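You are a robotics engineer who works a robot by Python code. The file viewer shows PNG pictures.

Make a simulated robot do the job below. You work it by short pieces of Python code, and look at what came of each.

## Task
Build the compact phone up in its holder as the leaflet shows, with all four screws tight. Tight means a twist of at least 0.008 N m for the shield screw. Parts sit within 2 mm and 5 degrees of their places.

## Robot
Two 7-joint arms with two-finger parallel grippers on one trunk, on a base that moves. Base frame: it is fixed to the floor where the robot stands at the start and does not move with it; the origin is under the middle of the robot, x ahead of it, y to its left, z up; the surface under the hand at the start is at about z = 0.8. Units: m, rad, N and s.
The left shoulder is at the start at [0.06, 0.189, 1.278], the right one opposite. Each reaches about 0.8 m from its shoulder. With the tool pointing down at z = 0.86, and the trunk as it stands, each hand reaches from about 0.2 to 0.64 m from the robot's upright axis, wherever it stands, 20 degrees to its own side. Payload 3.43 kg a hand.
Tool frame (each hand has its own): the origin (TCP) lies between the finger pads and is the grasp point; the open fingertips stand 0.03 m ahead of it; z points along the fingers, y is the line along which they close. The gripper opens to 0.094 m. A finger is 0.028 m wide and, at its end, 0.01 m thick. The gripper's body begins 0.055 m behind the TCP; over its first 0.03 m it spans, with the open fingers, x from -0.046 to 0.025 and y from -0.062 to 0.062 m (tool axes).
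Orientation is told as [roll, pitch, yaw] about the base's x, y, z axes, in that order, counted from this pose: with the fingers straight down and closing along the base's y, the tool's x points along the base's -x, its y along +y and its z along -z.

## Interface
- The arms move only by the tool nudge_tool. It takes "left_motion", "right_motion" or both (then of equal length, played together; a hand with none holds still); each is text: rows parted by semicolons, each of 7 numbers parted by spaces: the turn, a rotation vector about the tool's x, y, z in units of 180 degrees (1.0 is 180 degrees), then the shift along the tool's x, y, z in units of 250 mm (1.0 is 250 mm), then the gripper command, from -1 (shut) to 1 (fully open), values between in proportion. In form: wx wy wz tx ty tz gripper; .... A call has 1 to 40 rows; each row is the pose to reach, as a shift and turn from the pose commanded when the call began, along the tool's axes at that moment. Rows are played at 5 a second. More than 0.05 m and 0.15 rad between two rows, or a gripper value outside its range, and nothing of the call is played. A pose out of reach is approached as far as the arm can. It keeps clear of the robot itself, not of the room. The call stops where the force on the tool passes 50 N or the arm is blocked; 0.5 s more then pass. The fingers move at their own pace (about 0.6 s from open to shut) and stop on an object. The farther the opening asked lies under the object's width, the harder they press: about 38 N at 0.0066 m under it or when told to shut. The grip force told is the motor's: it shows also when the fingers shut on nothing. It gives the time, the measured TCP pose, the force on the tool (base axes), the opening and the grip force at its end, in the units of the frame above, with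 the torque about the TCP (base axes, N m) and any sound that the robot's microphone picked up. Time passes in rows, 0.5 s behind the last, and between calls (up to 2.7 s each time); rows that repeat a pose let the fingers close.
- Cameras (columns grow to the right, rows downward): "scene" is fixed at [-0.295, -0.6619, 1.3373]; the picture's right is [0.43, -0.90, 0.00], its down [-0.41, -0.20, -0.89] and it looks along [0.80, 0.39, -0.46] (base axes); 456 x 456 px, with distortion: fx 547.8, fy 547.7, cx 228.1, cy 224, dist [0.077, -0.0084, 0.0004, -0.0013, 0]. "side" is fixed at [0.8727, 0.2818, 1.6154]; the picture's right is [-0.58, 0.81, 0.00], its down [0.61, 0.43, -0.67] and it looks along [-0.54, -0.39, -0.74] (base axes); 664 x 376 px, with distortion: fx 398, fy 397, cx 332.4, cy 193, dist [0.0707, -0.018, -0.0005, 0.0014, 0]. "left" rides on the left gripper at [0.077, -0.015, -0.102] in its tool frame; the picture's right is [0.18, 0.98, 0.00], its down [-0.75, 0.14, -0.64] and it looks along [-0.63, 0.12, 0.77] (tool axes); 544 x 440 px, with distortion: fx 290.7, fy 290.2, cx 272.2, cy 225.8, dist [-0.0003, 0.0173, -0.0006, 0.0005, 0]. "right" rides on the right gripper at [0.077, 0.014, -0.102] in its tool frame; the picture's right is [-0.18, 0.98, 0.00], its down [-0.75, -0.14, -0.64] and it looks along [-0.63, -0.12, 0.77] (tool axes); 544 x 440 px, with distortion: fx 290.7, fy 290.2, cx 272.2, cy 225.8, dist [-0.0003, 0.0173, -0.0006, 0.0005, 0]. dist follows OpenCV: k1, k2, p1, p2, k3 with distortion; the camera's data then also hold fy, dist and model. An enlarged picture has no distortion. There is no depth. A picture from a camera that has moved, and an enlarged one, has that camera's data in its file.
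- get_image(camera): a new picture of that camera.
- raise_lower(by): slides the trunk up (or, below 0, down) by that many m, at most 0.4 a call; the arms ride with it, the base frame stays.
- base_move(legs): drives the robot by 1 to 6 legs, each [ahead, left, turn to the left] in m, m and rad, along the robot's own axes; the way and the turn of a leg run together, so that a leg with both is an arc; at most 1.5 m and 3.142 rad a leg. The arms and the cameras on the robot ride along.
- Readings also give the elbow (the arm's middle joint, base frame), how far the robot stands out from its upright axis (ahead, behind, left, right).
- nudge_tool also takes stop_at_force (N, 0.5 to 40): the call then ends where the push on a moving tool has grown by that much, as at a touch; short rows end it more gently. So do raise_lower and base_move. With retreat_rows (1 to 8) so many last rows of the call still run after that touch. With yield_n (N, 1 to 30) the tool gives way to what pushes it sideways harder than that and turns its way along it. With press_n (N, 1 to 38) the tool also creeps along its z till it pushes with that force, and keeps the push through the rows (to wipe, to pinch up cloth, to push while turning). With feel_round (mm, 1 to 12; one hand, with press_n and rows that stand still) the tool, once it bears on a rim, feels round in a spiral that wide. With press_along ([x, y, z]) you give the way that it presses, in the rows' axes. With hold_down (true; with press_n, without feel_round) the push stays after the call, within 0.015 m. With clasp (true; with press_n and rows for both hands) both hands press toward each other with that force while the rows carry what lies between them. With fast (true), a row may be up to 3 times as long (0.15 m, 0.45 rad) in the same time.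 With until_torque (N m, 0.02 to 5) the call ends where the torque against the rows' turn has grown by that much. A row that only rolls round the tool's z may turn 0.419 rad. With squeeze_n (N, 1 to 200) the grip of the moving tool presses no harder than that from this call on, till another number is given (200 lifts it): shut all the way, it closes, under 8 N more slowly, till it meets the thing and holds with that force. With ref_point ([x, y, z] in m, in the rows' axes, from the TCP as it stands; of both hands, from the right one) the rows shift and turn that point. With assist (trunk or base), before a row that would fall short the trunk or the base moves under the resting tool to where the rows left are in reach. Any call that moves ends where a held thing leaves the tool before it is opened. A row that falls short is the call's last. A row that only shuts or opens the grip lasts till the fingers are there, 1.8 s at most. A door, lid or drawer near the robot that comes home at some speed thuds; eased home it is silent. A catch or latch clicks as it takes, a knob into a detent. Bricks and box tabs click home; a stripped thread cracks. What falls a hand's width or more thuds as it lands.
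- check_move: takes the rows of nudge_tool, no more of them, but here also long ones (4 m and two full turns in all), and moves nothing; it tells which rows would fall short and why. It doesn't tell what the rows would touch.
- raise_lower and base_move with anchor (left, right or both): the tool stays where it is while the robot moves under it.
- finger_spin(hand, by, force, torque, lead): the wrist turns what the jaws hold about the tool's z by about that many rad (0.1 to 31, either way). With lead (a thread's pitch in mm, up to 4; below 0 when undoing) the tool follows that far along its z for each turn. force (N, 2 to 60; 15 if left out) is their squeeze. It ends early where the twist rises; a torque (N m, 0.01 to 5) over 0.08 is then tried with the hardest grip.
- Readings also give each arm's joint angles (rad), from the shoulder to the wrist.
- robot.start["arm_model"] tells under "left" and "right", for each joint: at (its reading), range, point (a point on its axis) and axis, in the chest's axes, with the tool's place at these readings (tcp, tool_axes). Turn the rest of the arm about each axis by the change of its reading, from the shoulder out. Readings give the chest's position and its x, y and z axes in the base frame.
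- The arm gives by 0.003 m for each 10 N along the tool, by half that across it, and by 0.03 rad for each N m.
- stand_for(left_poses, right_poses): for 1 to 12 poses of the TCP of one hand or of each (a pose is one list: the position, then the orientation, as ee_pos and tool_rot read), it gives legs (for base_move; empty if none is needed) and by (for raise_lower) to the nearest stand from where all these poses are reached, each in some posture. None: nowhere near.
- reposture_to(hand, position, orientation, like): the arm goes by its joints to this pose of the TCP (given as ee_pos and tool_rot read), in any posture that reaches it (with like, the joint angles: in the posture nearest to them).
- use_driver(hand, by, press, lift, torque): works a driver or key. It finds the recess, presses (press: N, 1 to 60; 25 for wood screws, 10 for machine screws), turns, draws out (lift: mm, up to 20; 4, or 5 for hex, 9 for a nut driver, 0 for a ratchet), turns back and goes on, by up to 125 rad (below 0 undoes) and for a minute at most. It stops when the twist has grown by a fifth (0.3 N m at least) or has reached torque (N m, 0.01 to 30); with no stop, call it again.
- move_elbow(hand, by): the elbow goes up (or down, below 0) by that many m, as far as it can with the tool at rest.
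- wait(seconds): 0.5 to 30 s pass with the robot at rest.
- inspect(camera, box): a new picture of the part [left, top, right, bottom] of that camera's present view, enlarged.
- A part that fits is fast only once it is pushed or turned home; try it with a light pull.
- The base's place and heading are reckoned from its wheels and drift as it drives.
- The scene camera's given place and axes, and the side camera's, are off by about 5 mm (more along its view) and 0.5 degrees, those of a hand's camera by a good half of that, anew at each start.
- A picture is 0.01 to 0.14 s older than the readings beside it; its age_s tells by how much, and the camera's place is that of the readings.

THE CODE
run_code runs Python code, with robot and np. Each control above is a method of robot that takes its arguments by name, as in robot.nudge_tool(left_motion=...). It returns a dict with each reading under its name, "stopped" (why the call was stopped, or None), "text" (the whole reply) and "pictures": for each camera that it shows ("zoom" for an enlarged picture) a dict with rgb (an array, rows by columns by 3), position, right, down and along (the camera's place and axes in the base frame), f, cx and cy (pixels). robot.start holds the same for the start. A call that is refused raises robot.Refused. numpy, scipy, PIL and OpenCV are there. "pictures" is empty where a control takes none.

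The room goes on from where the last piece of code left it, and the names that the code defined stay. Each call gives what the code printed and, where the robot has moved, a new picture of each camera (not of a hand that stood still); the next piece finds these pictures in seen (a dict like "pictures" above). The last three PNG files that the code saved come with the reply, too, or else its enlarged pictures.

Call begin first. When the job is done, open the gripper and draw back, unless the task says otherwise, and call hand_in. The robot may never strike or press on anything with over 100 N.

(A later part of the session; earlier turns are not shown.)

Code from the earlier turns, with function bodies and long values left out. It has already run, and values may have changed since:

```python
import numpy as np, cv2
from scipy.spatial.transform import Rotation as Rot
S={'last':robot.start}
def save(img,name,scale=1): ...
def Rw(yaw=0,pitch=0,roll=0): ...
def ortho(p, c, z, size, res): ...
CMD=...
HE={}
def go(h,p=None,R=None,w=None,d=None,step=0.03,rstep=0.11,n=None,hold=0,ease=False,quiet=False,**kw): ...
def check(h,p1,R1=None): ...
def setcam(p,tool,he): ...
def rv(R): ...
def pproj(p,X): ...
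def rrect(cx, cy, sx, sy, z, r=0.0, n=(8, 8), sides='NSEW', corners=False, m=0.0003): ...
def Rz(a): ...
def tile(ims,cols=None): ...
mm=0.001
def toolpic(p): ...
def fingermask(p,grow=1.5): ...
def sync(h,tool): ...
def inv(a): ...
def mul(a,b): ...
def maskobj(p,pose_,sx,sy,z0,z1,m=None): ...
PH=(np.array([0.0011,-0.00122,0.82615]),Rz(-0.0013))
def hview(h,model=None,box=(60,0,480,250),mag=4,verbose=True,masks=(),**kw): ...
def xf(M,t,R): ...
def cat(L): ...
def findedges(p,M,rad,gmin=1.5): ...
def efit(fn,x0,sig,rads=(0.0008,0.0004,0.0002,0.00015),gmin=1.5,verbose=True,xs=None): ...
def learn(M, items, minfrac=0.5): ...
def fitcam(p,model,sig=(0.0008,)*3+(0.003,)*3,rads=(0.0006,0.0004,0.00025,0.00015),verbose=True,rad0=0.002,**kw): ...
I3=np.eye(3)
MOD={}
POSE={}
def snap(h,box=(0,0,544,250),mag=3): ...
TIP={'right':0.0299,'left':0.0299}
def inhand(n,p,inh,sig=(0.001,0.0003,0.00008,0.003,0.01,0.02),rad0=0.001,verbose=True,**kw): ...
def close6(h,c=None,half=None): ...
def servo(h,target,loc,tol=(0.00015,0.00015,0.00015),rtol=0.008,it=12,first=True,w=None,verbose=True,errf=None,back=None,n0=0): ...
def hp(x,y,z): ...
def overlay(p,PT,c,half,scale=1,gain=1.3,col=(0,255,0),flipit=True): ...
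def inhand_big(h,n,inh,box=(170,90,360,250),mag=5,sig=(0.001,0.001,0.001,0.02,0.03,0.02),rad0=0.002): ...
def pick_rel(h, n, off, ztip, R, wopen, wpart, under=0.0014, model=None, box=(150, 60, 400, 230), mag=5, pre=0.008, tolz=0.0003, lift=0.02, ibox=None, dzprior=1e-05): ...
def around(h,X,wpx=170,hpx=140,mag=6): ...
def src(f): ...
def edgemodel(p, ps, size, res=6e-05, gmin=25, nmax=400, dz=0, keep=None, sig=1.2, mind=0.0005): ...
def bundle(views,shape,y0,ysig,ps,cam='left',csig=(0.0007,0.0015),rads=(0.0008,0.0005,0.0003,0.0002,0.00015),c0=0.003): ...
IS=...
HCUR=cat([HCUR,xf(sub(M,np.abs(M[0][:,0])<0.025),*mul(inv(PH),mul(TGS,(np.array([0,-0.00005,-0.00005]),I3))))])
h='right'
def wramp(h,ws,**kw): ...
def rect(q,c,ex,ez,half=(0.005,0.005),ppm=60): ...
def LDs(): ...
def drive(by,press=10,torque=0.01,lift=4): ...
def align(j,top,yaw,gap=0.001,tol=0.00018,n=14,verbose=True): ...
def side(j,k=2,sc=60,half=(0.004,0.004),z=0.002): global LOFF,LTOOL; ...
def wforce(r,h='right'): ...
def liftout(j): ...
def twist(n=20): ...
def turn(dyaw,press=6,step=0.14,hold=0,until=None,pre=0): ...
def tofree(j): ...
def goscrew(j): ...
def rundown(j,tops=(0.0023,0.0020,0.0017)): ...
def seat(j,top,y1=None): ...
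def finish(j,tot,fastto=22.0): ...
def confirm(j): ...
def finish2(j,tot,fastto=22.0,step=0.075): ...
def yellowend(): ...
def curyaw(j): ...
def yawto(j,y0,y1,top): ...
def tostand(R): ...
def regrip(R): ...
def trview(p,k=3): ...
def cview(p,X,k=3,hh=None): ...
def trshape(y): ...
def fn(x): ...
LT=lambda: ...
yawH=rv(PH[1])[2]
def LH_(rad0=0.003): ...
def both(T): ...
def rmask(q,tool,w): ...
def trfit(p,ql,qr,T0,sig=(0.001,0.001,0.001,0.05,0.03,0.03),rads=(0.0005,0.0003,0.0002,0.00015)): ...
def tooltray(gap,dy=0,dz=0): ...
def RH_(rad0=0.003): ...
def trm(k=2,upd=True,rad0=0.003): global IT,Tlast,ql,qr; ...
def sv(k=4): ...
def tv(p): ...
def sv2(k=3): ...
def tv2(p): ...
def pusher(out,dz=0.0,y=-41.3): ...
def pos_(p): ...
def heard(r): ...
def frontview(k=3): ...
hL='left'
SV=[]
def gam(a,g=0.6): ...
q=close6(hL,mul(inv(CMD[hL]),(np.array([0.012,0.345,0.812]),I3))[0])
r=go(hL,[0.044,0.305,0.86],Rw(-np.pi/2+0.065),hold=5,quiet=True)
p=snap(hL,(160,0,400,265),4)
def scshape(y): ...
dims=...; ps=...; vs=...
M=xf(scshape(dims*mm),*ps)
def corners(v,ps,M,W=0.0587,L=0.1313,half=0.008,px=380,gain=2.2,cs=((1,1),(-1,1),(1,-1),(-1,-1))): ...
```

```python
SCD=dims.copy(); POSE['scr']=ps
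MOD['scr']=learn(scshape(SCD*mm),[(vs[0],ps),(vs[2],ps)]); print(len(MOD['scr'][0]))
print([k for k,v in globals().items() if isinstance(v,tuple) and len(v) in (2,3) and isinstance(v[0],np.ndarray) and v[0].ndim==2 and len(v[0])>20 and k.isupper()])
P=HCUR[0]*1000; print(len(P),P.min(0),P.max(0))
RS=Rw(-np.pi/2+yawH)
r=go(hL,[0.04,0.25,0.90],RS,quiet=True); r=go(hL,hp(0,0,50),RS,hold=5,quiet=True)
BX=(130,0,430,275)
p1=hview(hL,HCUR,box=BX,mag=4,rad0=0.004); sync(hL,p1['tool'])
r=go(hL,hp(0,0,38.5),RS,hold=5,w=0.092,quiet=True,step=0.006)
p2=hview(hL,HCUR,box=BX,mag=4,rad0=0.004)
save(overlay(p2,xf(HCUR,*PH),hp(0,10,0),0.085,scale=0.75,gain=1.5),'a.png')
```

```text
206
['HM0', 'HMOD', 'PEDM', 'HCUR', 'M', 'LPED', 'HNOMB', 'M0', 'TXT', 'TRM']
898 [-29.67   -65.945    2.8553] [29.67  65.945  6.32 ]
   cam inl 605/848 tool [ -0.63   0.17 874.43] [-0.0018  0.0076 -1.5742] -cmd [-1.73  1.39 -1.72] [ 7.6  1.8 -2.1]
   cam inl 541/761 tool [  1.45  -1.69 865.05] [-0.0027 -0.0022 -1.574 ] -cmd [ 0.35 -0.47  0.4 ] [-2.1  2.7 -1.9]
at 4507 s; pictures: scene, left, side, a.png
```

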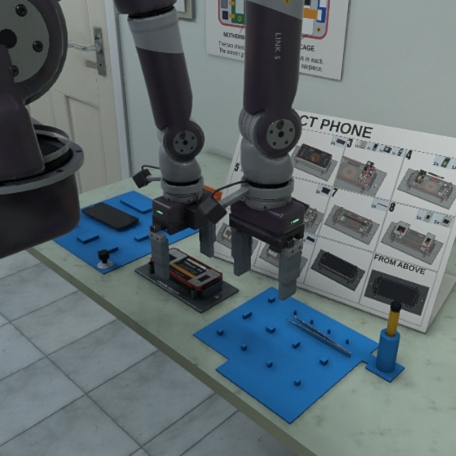

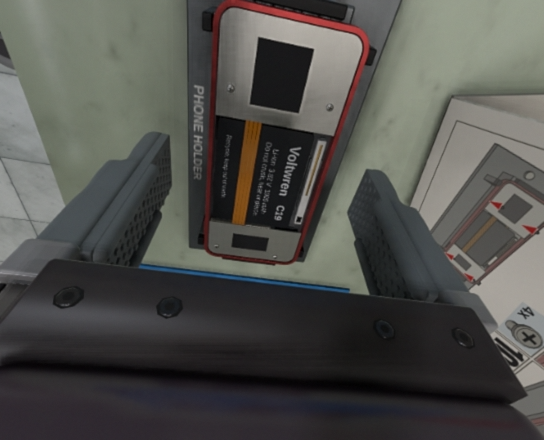

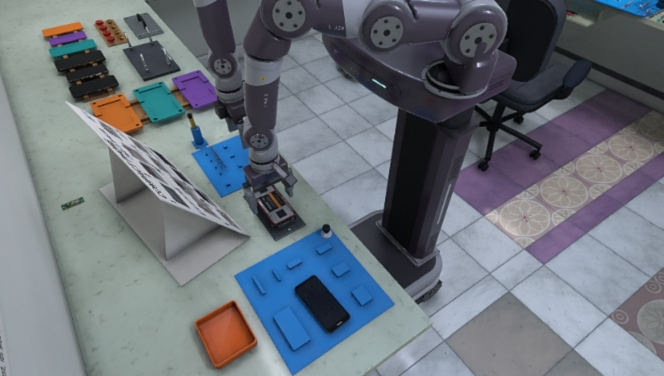

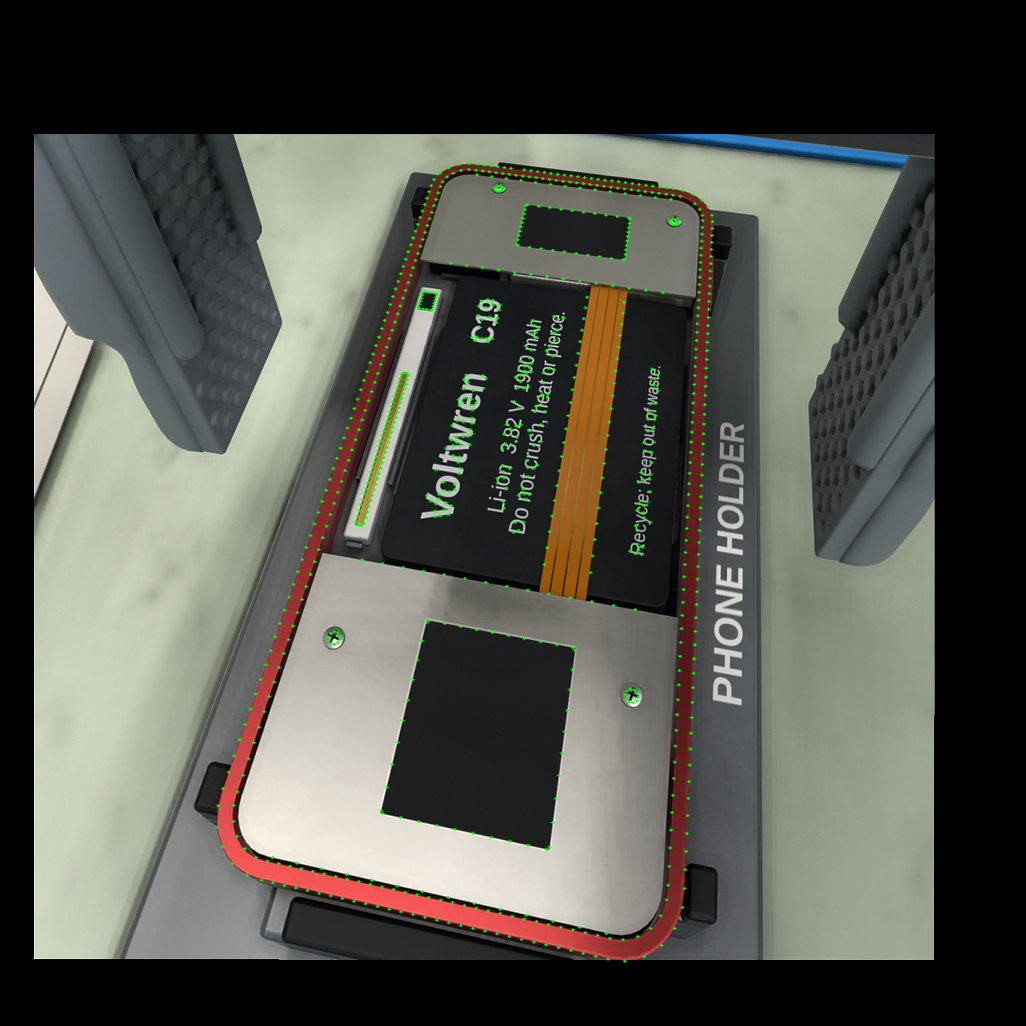

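```python
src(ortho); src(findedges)
r=go(hL,hp(-12,35,50),RS,hold=5,quiet=True); p3=hview(hL,HCUR,box=(130,20,430,275),mag=4,rad0=0.004)
def cc(z):
    c=hp(-39,5,0); c[2]=z; A=[rect(v,c,np.array([0,-1.0,0]),np.array([1.0,0,0]),(0.028,0.006),10).mean(2) for v in (p2,p3)]
    return np.corrcoef(A[0].ravel(),A[1].ravel())[0,1]
zs=np.arange(0.801,0.810,0.00025); cs=[cc(z) for z in zs]; ZPL=zs[np.argmax(cs)]; print(ZPL,max(cs))
def notphone(P,v,mg=0.002,zt=0.012):
    m=np.full(v['rgb'].shape[:2],255,np.uint8); maskobj(v,PH,0.0594+2*mg,0.132+2*mg,-0.001,zt,m=m)
    for a in (-1,1):
        for b in (-1,1): maskobj(v,(hp(a*31.7,b*57,0),PH[1]),0.008,0.010,-0.023,0.005,m=m)
    for b in (-1,1): maskobj(v,(hp(0,b*67,0),PH[1]),0.048,0.010,-0.023,0.005,m=m)
    m&=v['mask']; uv=pproj(v,P)[0].round().astype(int); ok=(uv[:,0]>=0)&(uv[:,1]>=0)&(uv[:,0]<m.shape[1])&(uv[:,1]<m.shape[0])
    ok[ok]=m[uv[ok,1],uv[ok,0]]>0; return ok
Pl=(np.array([0,0,ZPL]),I3)
E1=edgemodel(p2,Pl,(0.11,0.2),res=0.0001,gmin=6,nmax=700,sig=1.3,mind=0.0009,keep=lambda P:notphone(P+Pl[0],p2)&(np.abs(P[:,0])<0.052))
E1=(E1[0]+Pl[0],E1[1]); print(len(E1[0]))
zp=PH[0][2]+0.0032; Pp=(np.array([0,0,zp]),I3)
def pegs(P):
    Q=(P+Pp[0]-PH[0])@PH[1]*1000; return ((np.abs(Q[:,0])>31.2)&(np.abs(Q[:,0])<35)&(np.abs(np.abs(Q[:,1])-57)<4.5))|((np.abs(Q[:,0])<22)&(Q[:,1]>67.2)&(Q[:,1]<71))
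E2=edgemodel(p2,Pp,(0.08,0.16),res=0.0001,gmin=5,nmax=200,sig=1.3,mind=0.0007,keep=pegs); E2=(E2[0]+Pp[0],E2[1]); print(len(E2[0]))
JIG=learn(cat([E1,E2]),[(p2,(np.zeros(3),I3)),(p1,(np.zeros(3),I3))],minfrac=0.6); print(len(JIG[0]))
for v in (p1,p3):
    q=fitcam(v,JIG,verbose=False,rad0=0.001); print(q['q_fit'],np.round((q['tool'][0]-v['tool'][0])*1000,2),np.round(rv(q['tool'][1]@v['tool'][1].T)*1000,1))
save(overlay(p2,JIG,hp(0,10,0),0.085,scale=0.75,gain=1.5),'a.png')
```

```text
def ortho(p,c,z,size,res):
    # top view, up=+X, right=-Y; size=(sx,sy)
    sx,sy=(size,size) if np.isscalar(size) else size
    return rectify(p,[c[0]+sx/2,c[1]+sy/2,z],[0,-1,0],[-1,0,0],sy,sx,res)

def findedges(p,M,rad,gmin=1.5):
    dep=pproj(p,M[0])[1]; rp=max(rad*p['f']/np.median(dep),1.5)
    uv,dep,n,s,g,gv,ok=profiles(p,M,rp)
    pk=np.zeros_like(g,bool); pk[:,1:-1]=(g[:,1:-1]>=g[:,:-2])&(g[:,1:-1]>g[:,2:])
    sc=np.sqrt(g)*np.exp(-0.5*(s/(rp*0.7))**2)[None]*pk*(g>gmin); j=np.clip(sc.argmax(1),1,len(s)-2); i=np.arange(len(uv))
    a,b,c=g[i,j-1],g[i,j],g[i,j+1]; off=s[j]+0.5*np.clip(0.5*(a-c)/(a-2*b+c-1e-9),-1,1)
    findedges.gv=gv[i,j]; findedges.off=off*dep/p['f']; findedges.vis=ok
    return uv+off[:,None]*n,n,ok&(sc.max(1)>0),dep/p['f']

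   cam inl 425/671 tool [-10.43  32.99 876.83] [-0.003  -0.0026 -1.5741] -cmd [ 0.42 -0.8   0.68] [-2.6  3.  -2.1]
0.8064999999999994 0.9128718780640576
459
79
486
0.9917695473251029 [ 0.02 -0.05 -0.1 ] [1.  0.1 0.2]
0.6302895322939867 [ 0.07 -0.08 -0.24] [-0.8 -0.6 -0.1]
at 4509 s; pictures: scene, left, side, a.png
```

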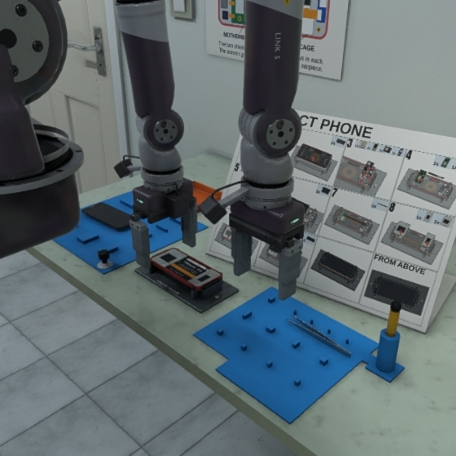

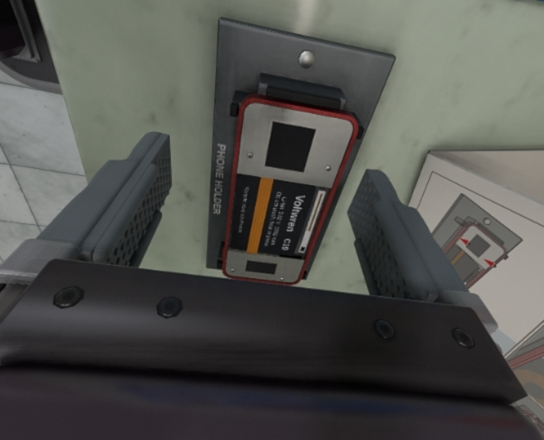

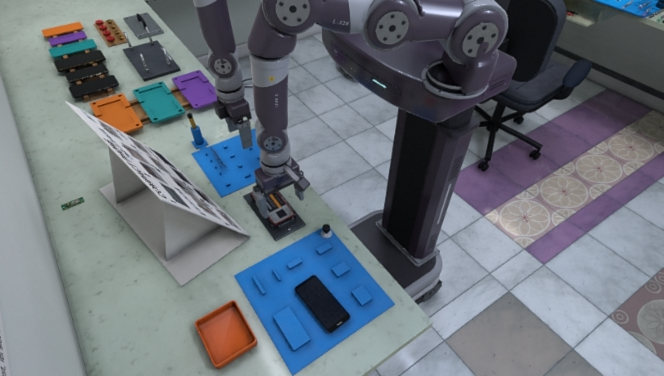

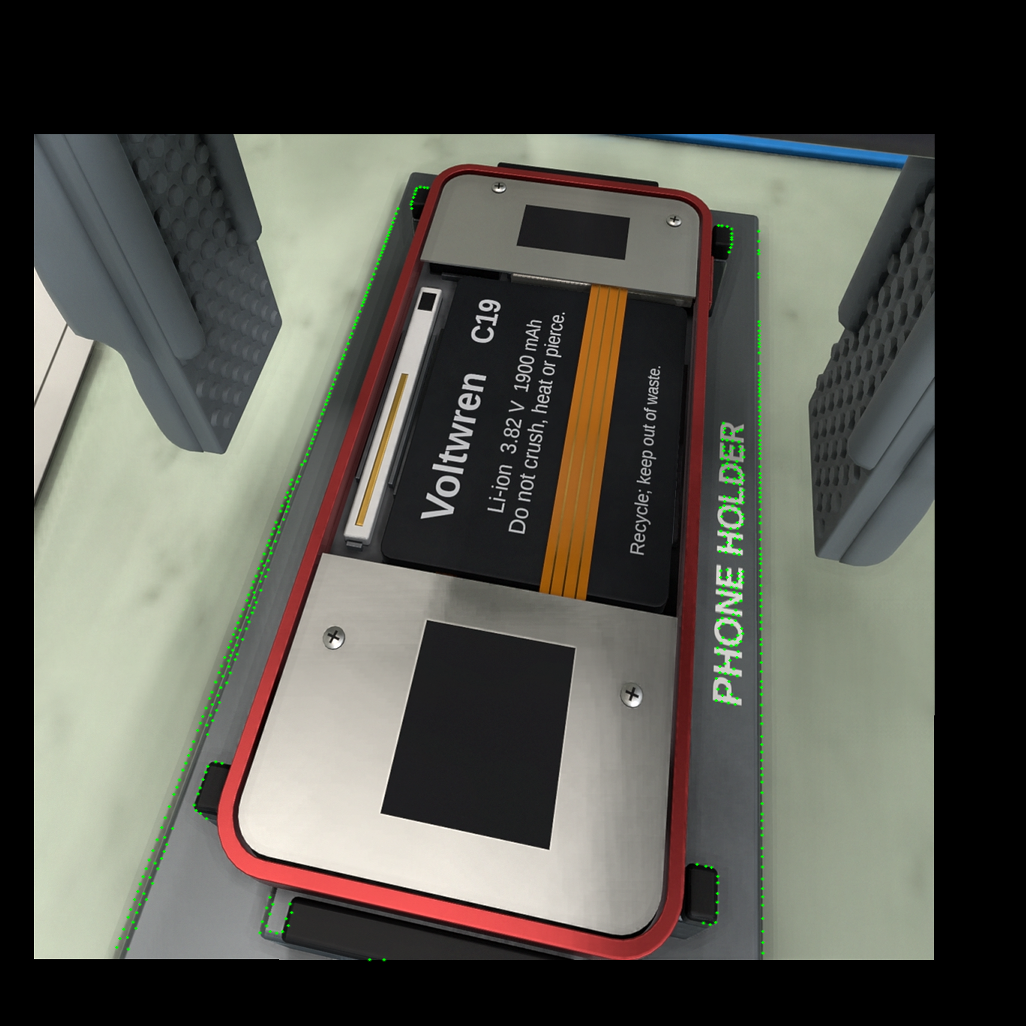

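```python
r=go(hL,[0.04,0.25,0.90],RS,quiet=True)
SBX=(165,0,395,275)
IS=pick_rel(hL,'scr',(0,0),-0.0035,Rw(-np.pi/2),0.070,0.0588,under=0.0018,box=SBX,mag=4,pre=0.008,tolz=0.0004,lift=0.015)
print(np.round(Rot.from_matrix(Rw(-np.pi/2)@IS[1]).as_euler('xyz'),4))
q=toolpic(inhand_big.q); M=xf(MOD['scr'],*IS)
save(overlay(q,M,mul(IS,(np.array([0,0.012,0]),I3))[0],0.075,scale=0.55,gain=1.6),'a.png')
```

```text
seen [-1.09 -1.55  0.  ] 0.0012 68/206
Traceback (most recent call last):
  File "code345", line 3, in <module>
    IS=pick_rel(hL,'scr',(0,0),-0.0035,Rw(-np.pi/2),0.070,0.0588,under=0.0018,box=SBX,mag=4,pre=0.008,tolz=0.0004,lift=0.015)
  File "code87", line 17, in pick_rel
    assert efit.inl>max(15,0.45*efit.n),'part not where expected'
           ^^^^^^^^^^^^^^^^^^^^^^^^^^^^
AssertionError: part not where expected
at 4514 s; pictures: scene, left, side, 15605_zoom.png, 15606_zoom.png, 15607_zoom.png
```

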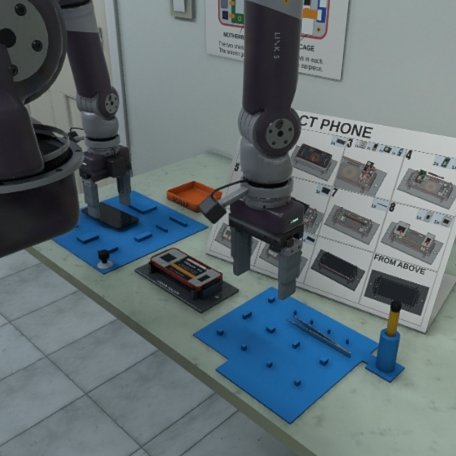

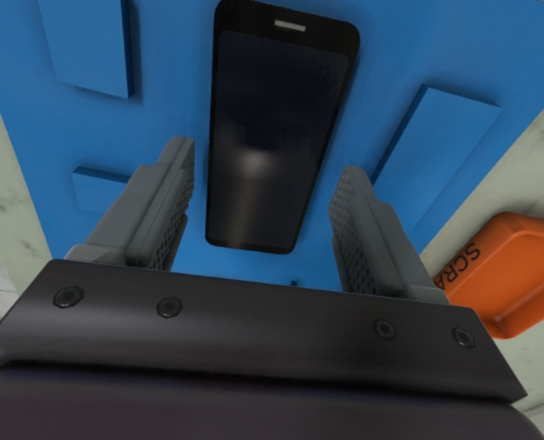

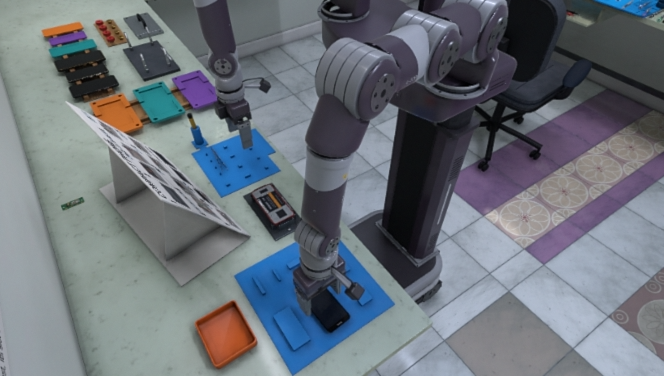

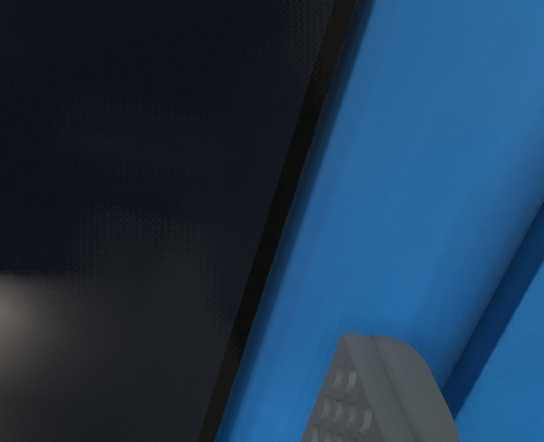

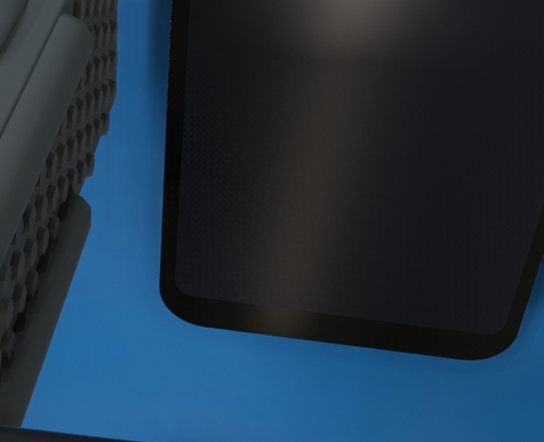

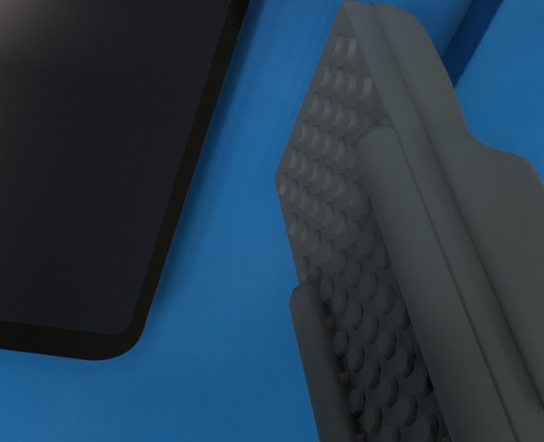

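```python
def LS(rad0=0.003):
    p=snap(hL,SBX,4); p['mask']=fingermask(p,1.0); return fitcam(p,xf(MOD['scr'],*POSE['scr']),sig=(0.001,)*3+(0.004,)*3,verbose=False,rad0=rad0,rads=(0.001,0.0006,0.0004,0.00025,0.00015))
p=LS(); print(p['q_fit'],np.round((p['tool'][0]-CMD[hL][0])*1000,2),np.round(rv(p['tool'][1]@CMD[hL][1].T)*1000,1))
c=POSE['scr']; save(tile(corners(p,c,xf(MOD['scr'],*c))),'a.png')
```

```text
0.9303482587064676 [ 1.58 -0.81 -1.31] [-1.   0.6 -3.1]
at 4514 s; pictures: a.png
```

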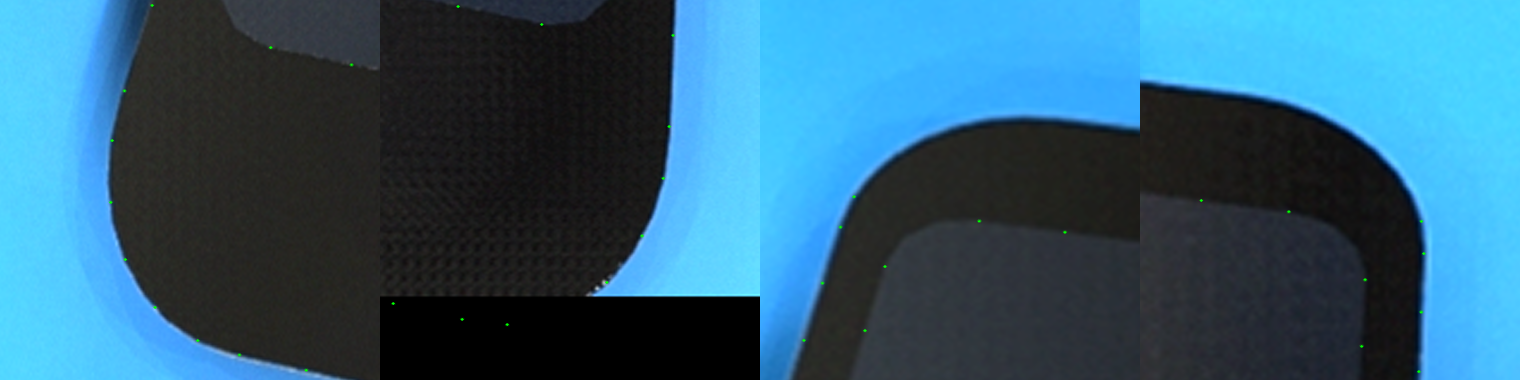

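```python
sync(hL,p['tool']); c=POSE['scr']; Tg=(c[0]+[0,0,-0.0035+TIP[hL]],c[1]@Rw(-np.pi/2))
r=go(hL,Tg[0]+[0,0,0.007],Tg[1],step=0.006,hold=4,quiet=True); p=LS(); print(p['q_fit'],np.round((p['tool'][0]-CMD[hL][0])*1000,2)); assert p['q_fit']>0.6; sync(hL,p['tool'])
p=servo(hL,Tg,LS,tol=(0.0004,0.0008,0.0004),rtol=0.005,it=8); assert p['q_fit']>0.6
known=mul(inv(p['tool']),c); print('known',np.round(known[0]*1000,2),S['last']['left_force'])
r=wramp(hL,[0.0568]*6); print(r['left_gripper_width'],r['left_gripper_force'],r['left_force'])
r=go(hL,d=[0,0,0.012],step=0.003,hold=4)
IS=inhand_big(hL,'scr',known,box=SBX,mag=4); print(np.round(Rot.from_matrix(Rw(-np.pi/2)@IS[1]).as_euler('xyz'),4))
q=toolpic(inhand_big.q); M=xf(MOD['scr'],*IS)
save(overlay(q,M,mul(IS,(np.array([0,0.012,0]),I3))[0],0.075,scale=0.65,gain=1.6),'a.png')
```

```text
0.91 [ 0.53 -0.42  0.89]
   servo True n=3 [[-0.24, -0.12, -0.53], ['again', 0.08, -0.23, 0.09]] turn [-1.4 -0.3 -3.1] fit 0.91 24s
known [ 0.27 -0.07 26.59] [0.0, -0.6, 0.6]
0.0588 7.6 [-0.6, 0.1, -0.1]
L t=4523 cmd [ 45.32 293.28 850.66] [ 0.     0.    -1.507] rd-cmd [-1.6 -1.2 -0.8] F [-0.   0.1 -0.3] w=58.8 gf=7.4  
   in hand [ 0.11  0.   26.32] [10.4 -0.5  0.3] 150/163
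[0.001  0.0107 0.0029]
at 4523 s; pictures: scene, left, side, a.png
```

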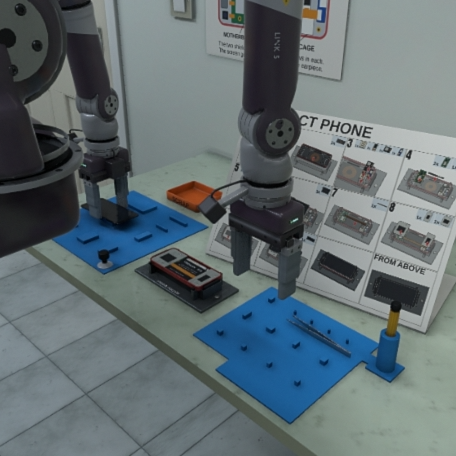

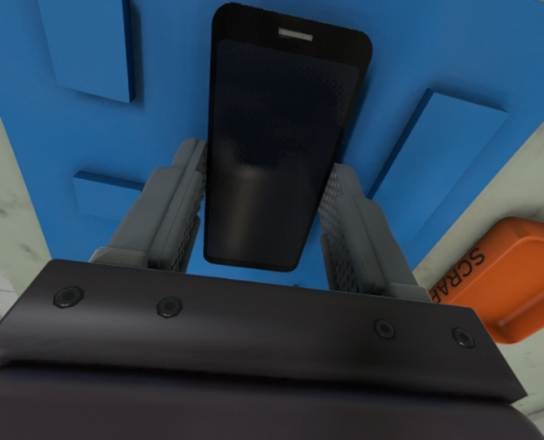

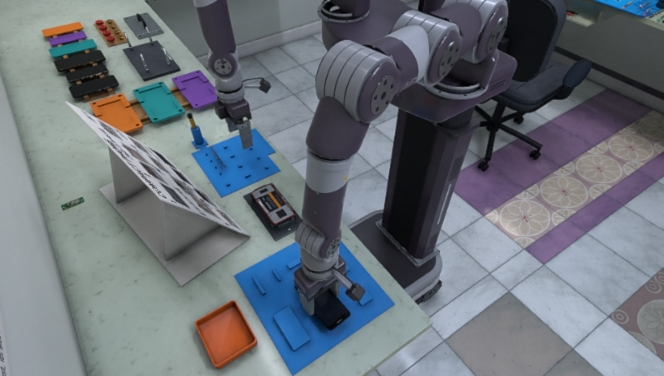

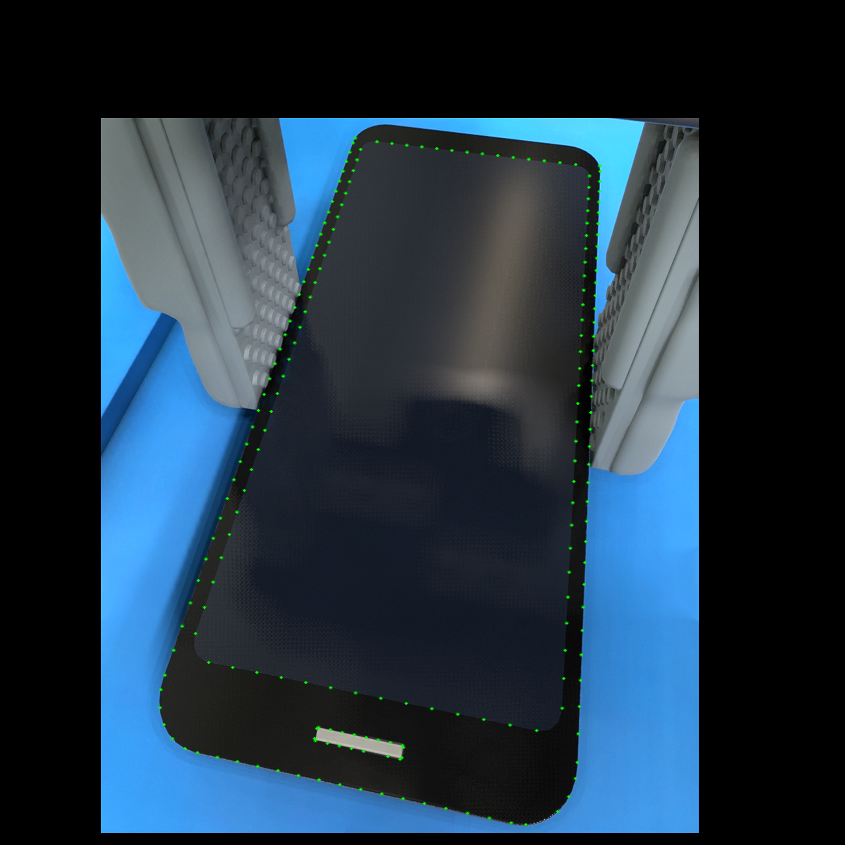

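```python
RR=Rw(np.pi/2,-0.8); PR=np.array([0.012,-0.125,0.852])
r=go(h,[0.012,-0.15,0.91],Rw(np.pi/2),w=0.092,quiet=True); print(check(h,PR,RR))
r=go(h,PR+[0,0,0.025],RR,quiet=True); print(r['stopped']); r=go(h,PR,RR,step=0.01,hold=4,quiet=True); print(r['stopped'],np.round(wforce(r),1))
pr=hview(h,HCUR,box=around(h,hp(0,-20,4),170,110),mag=6,rad0=0.004); print(pr['position'])
TGS=(hp(0,0,6.32+2.3),PH[1]); Rt=TGS[1]@IS[1].T
r=go(hL,d=[0,0,0.06],step=0.015,quiet=True)
r=go(hL,TGS[0]-Rt@IS[0]+[0,0,0.062],Rt,step=0.02,hold=4,ease=True)
q=snap(h,around(h,hp(0,-40,60),190,100),6); save(gam(q['rgb'][::-1,::-1],0.55),'a.png',1.6)
```

```text
every row is in reach
None
None [-0.1 -0.2  0. ]
   cam inl 384/898 tool [  11.61 -125.37  851.91] [-0.0117 -0.8     1.5828] -cmd [-0.39 -0.37 -0.09] [ 0.1 -8.1  3.6]
[-0.0018 -0.253   0.868 ]
L t=4537 cmd [  0.82  -1.31 923.09] [ 0.011 -0.001 -1.575] rd-cmd [-1.2 -0.3  0.3] F [ 0.2 -0.1 -0.2] w=58.8 gf=7.1
at 4537 s; pictures: scene, right, left, side, a.png
```

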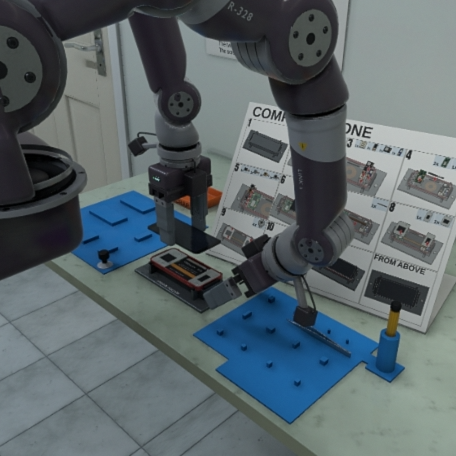

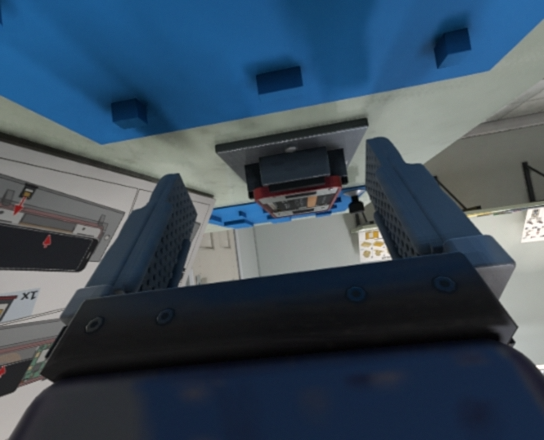

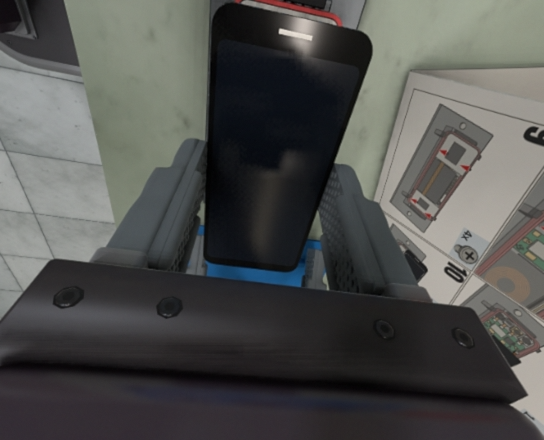

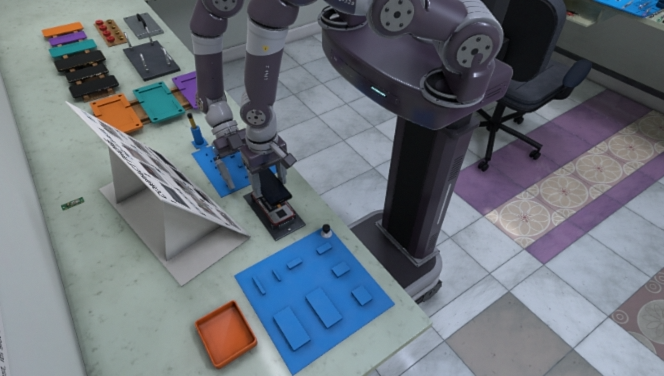

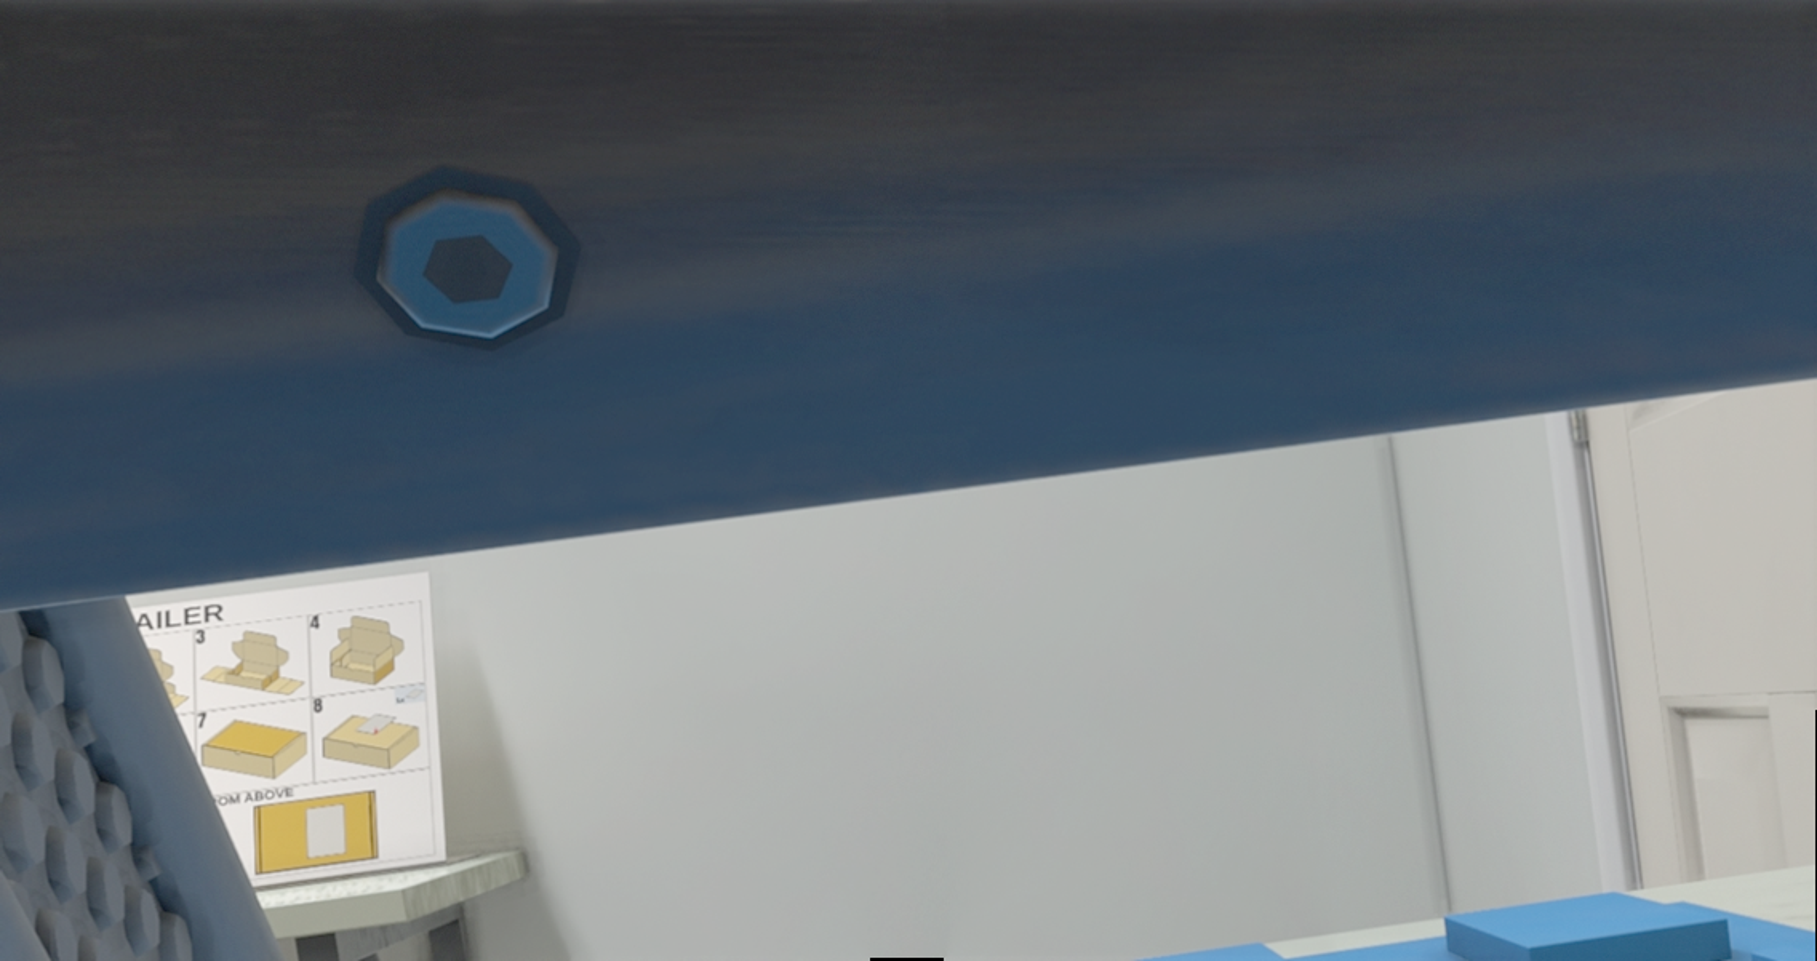

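```python
r=go(hL,TGS[0]-Rt@IS[0]+[0,0,0.042],Rt,step=0.01,hold=4,quiet=True)
q=snap(h,around(h,hp(0,-40,48),130,60),6); save(gam(q['rgb'][::-1,::-1],0.5),'a.png',2.2)
r=go(hL,TGS[0]-Rt@IS[0]+[0,0,0.034],Rt,step=0.01,hold=4,quiet=True)
q=snap(h,around(h,hp(0,-40,40),130,60),6); save(gam(q['rgb'][::-1,::-1],0.5),'b.png',2.2)
```

```text
at 4539 s; pictures: scene, left, side, a.png, b.png
```

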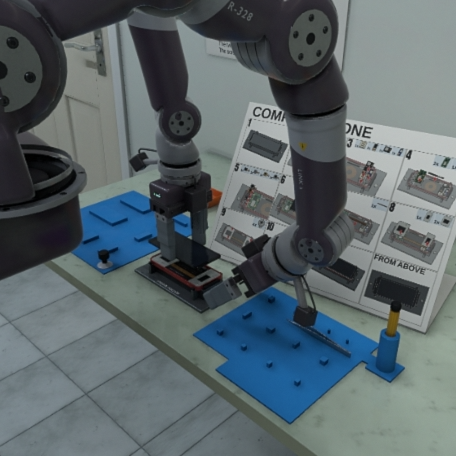

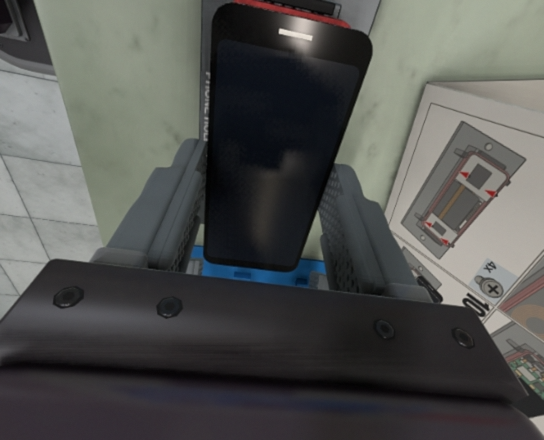

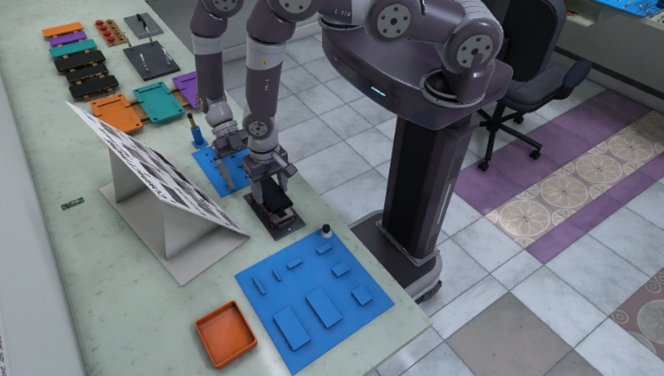

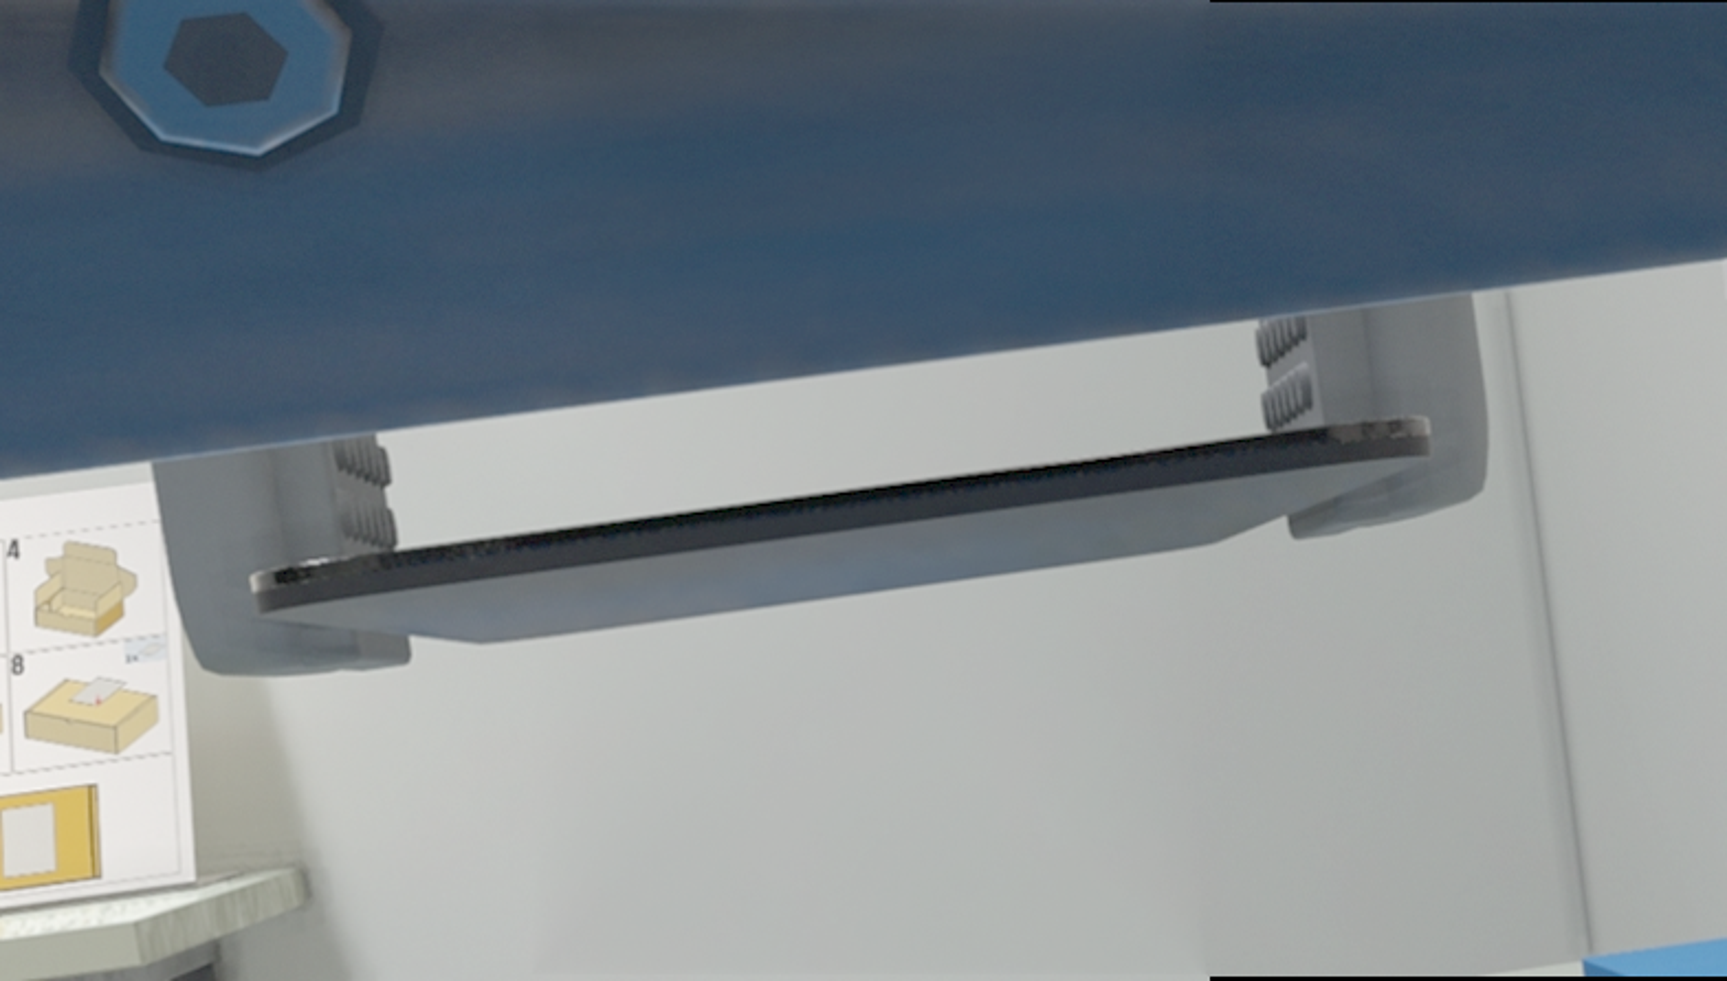

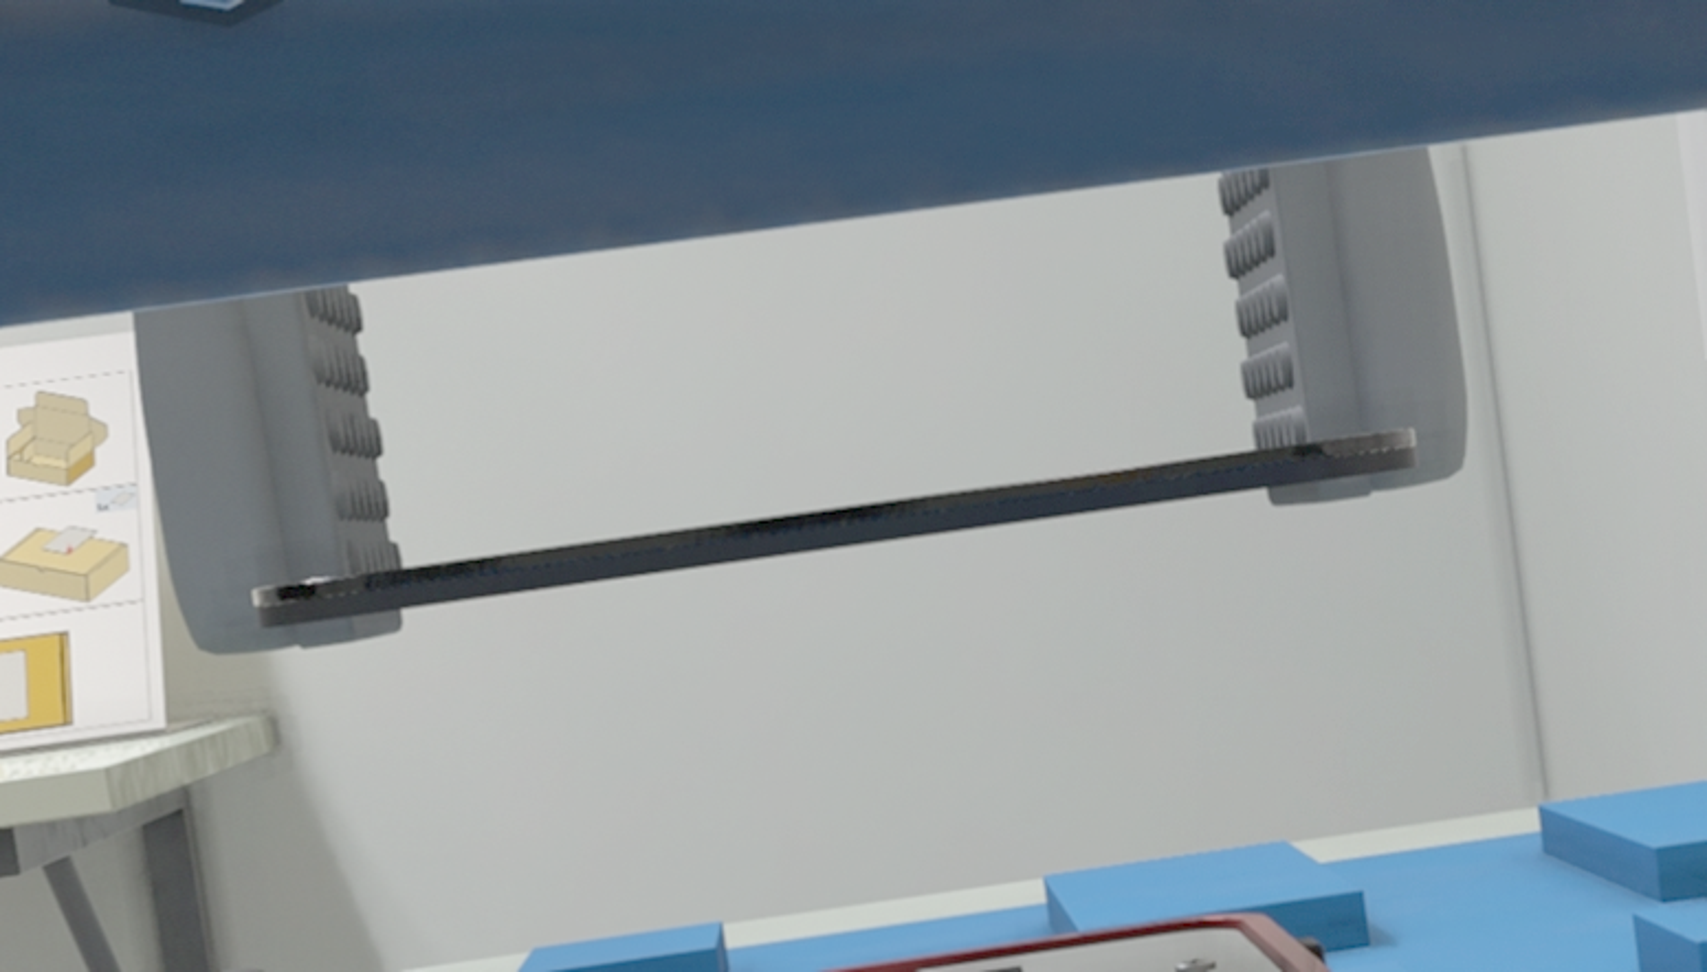

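```python
TGS=(hp(0,0,6.32+2.0),PH[1])
def LJ(rad0=0.003,ih=False):
    p=snap(hL,(150,0,420,275),4); p['mask']=fingermask(p,1.5); maskobj(p,mul(CMD[hL],IS),0.0594+0.004,0.132+0.004,-0.002,0.0005)
    p=fitcam(p,JIG,verbose=False,rad0=rad0)
    if ih: p['I']=inhand('scr',p,IS,sig=(0.001,0.001,0.001,0.02,0.03,0.02),rad0=0.001)
    return p
r=go(hL,TGS[0]-Rt@IS[0]+[0,0,0.012],Rt,step=0.008,hold=4,quiet=True)
p=LJ(ih=True); print(p['q_fit'],efit.n,np.round((p['tool'][0]-CMD[hL][0])*1000,2),np.round(rv(p['tool'][1]@Rt.T)*1000,1)); assert p['q_fit']>0.6; sync(hL,p['tool']); IS=p['I']; Rt=TGS[1]@IS[1].T
HOV=0.003
def ef_(p):
    o=mul(p['tool'],IS); return o[0]-TGS[0]-[0,0,HOV],rv(o[1]@TGS[1].T)*[0.5,0.3,1]
p=servo(hL,(TGS[0]-Rt@IS[0]+[0,0,HOV],Rt),lambda:LJ(0.002),tol=(0.00025,0.00025,0.0006),rtol=0.003,it=14,errf=ef_,verbose=2)
def rside(k=2):
    q=snap(h,around(h,hp(0,-45,7),130,70),6); q=setcam(q,pr['tool'],HE[h]); return gam(rect(q,hp(0,-66,7),np.array([1.0,0,0]),np.array([0,0,1.0]),(0.037,0.016),24),0.55)
save(rside(),'a.png'); save(overlay(p,cat([xf(HCUR,*PH)[:2]]),hp(0,10,0),0.085,scale=0.75,gain=1.5),'b.png')
```

```text
in hand [ 0.12  0.02 26.31] [0.3 1.  0.5] 141/163
0.9913793103448276 163 [-0.98  0.32  0.69] [-0.6  2.2  2.2]
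   servo True n=3 [[-0.29, -0.17, -0.18], [-0.22, 0.04, 0.21], ['again', -0.21, 0.04, 0.2]] turn [0.5 0.5 2.2] fit 0.77 32s
at 4545 s; pictures: scene, left, side, a.png, b.png
```

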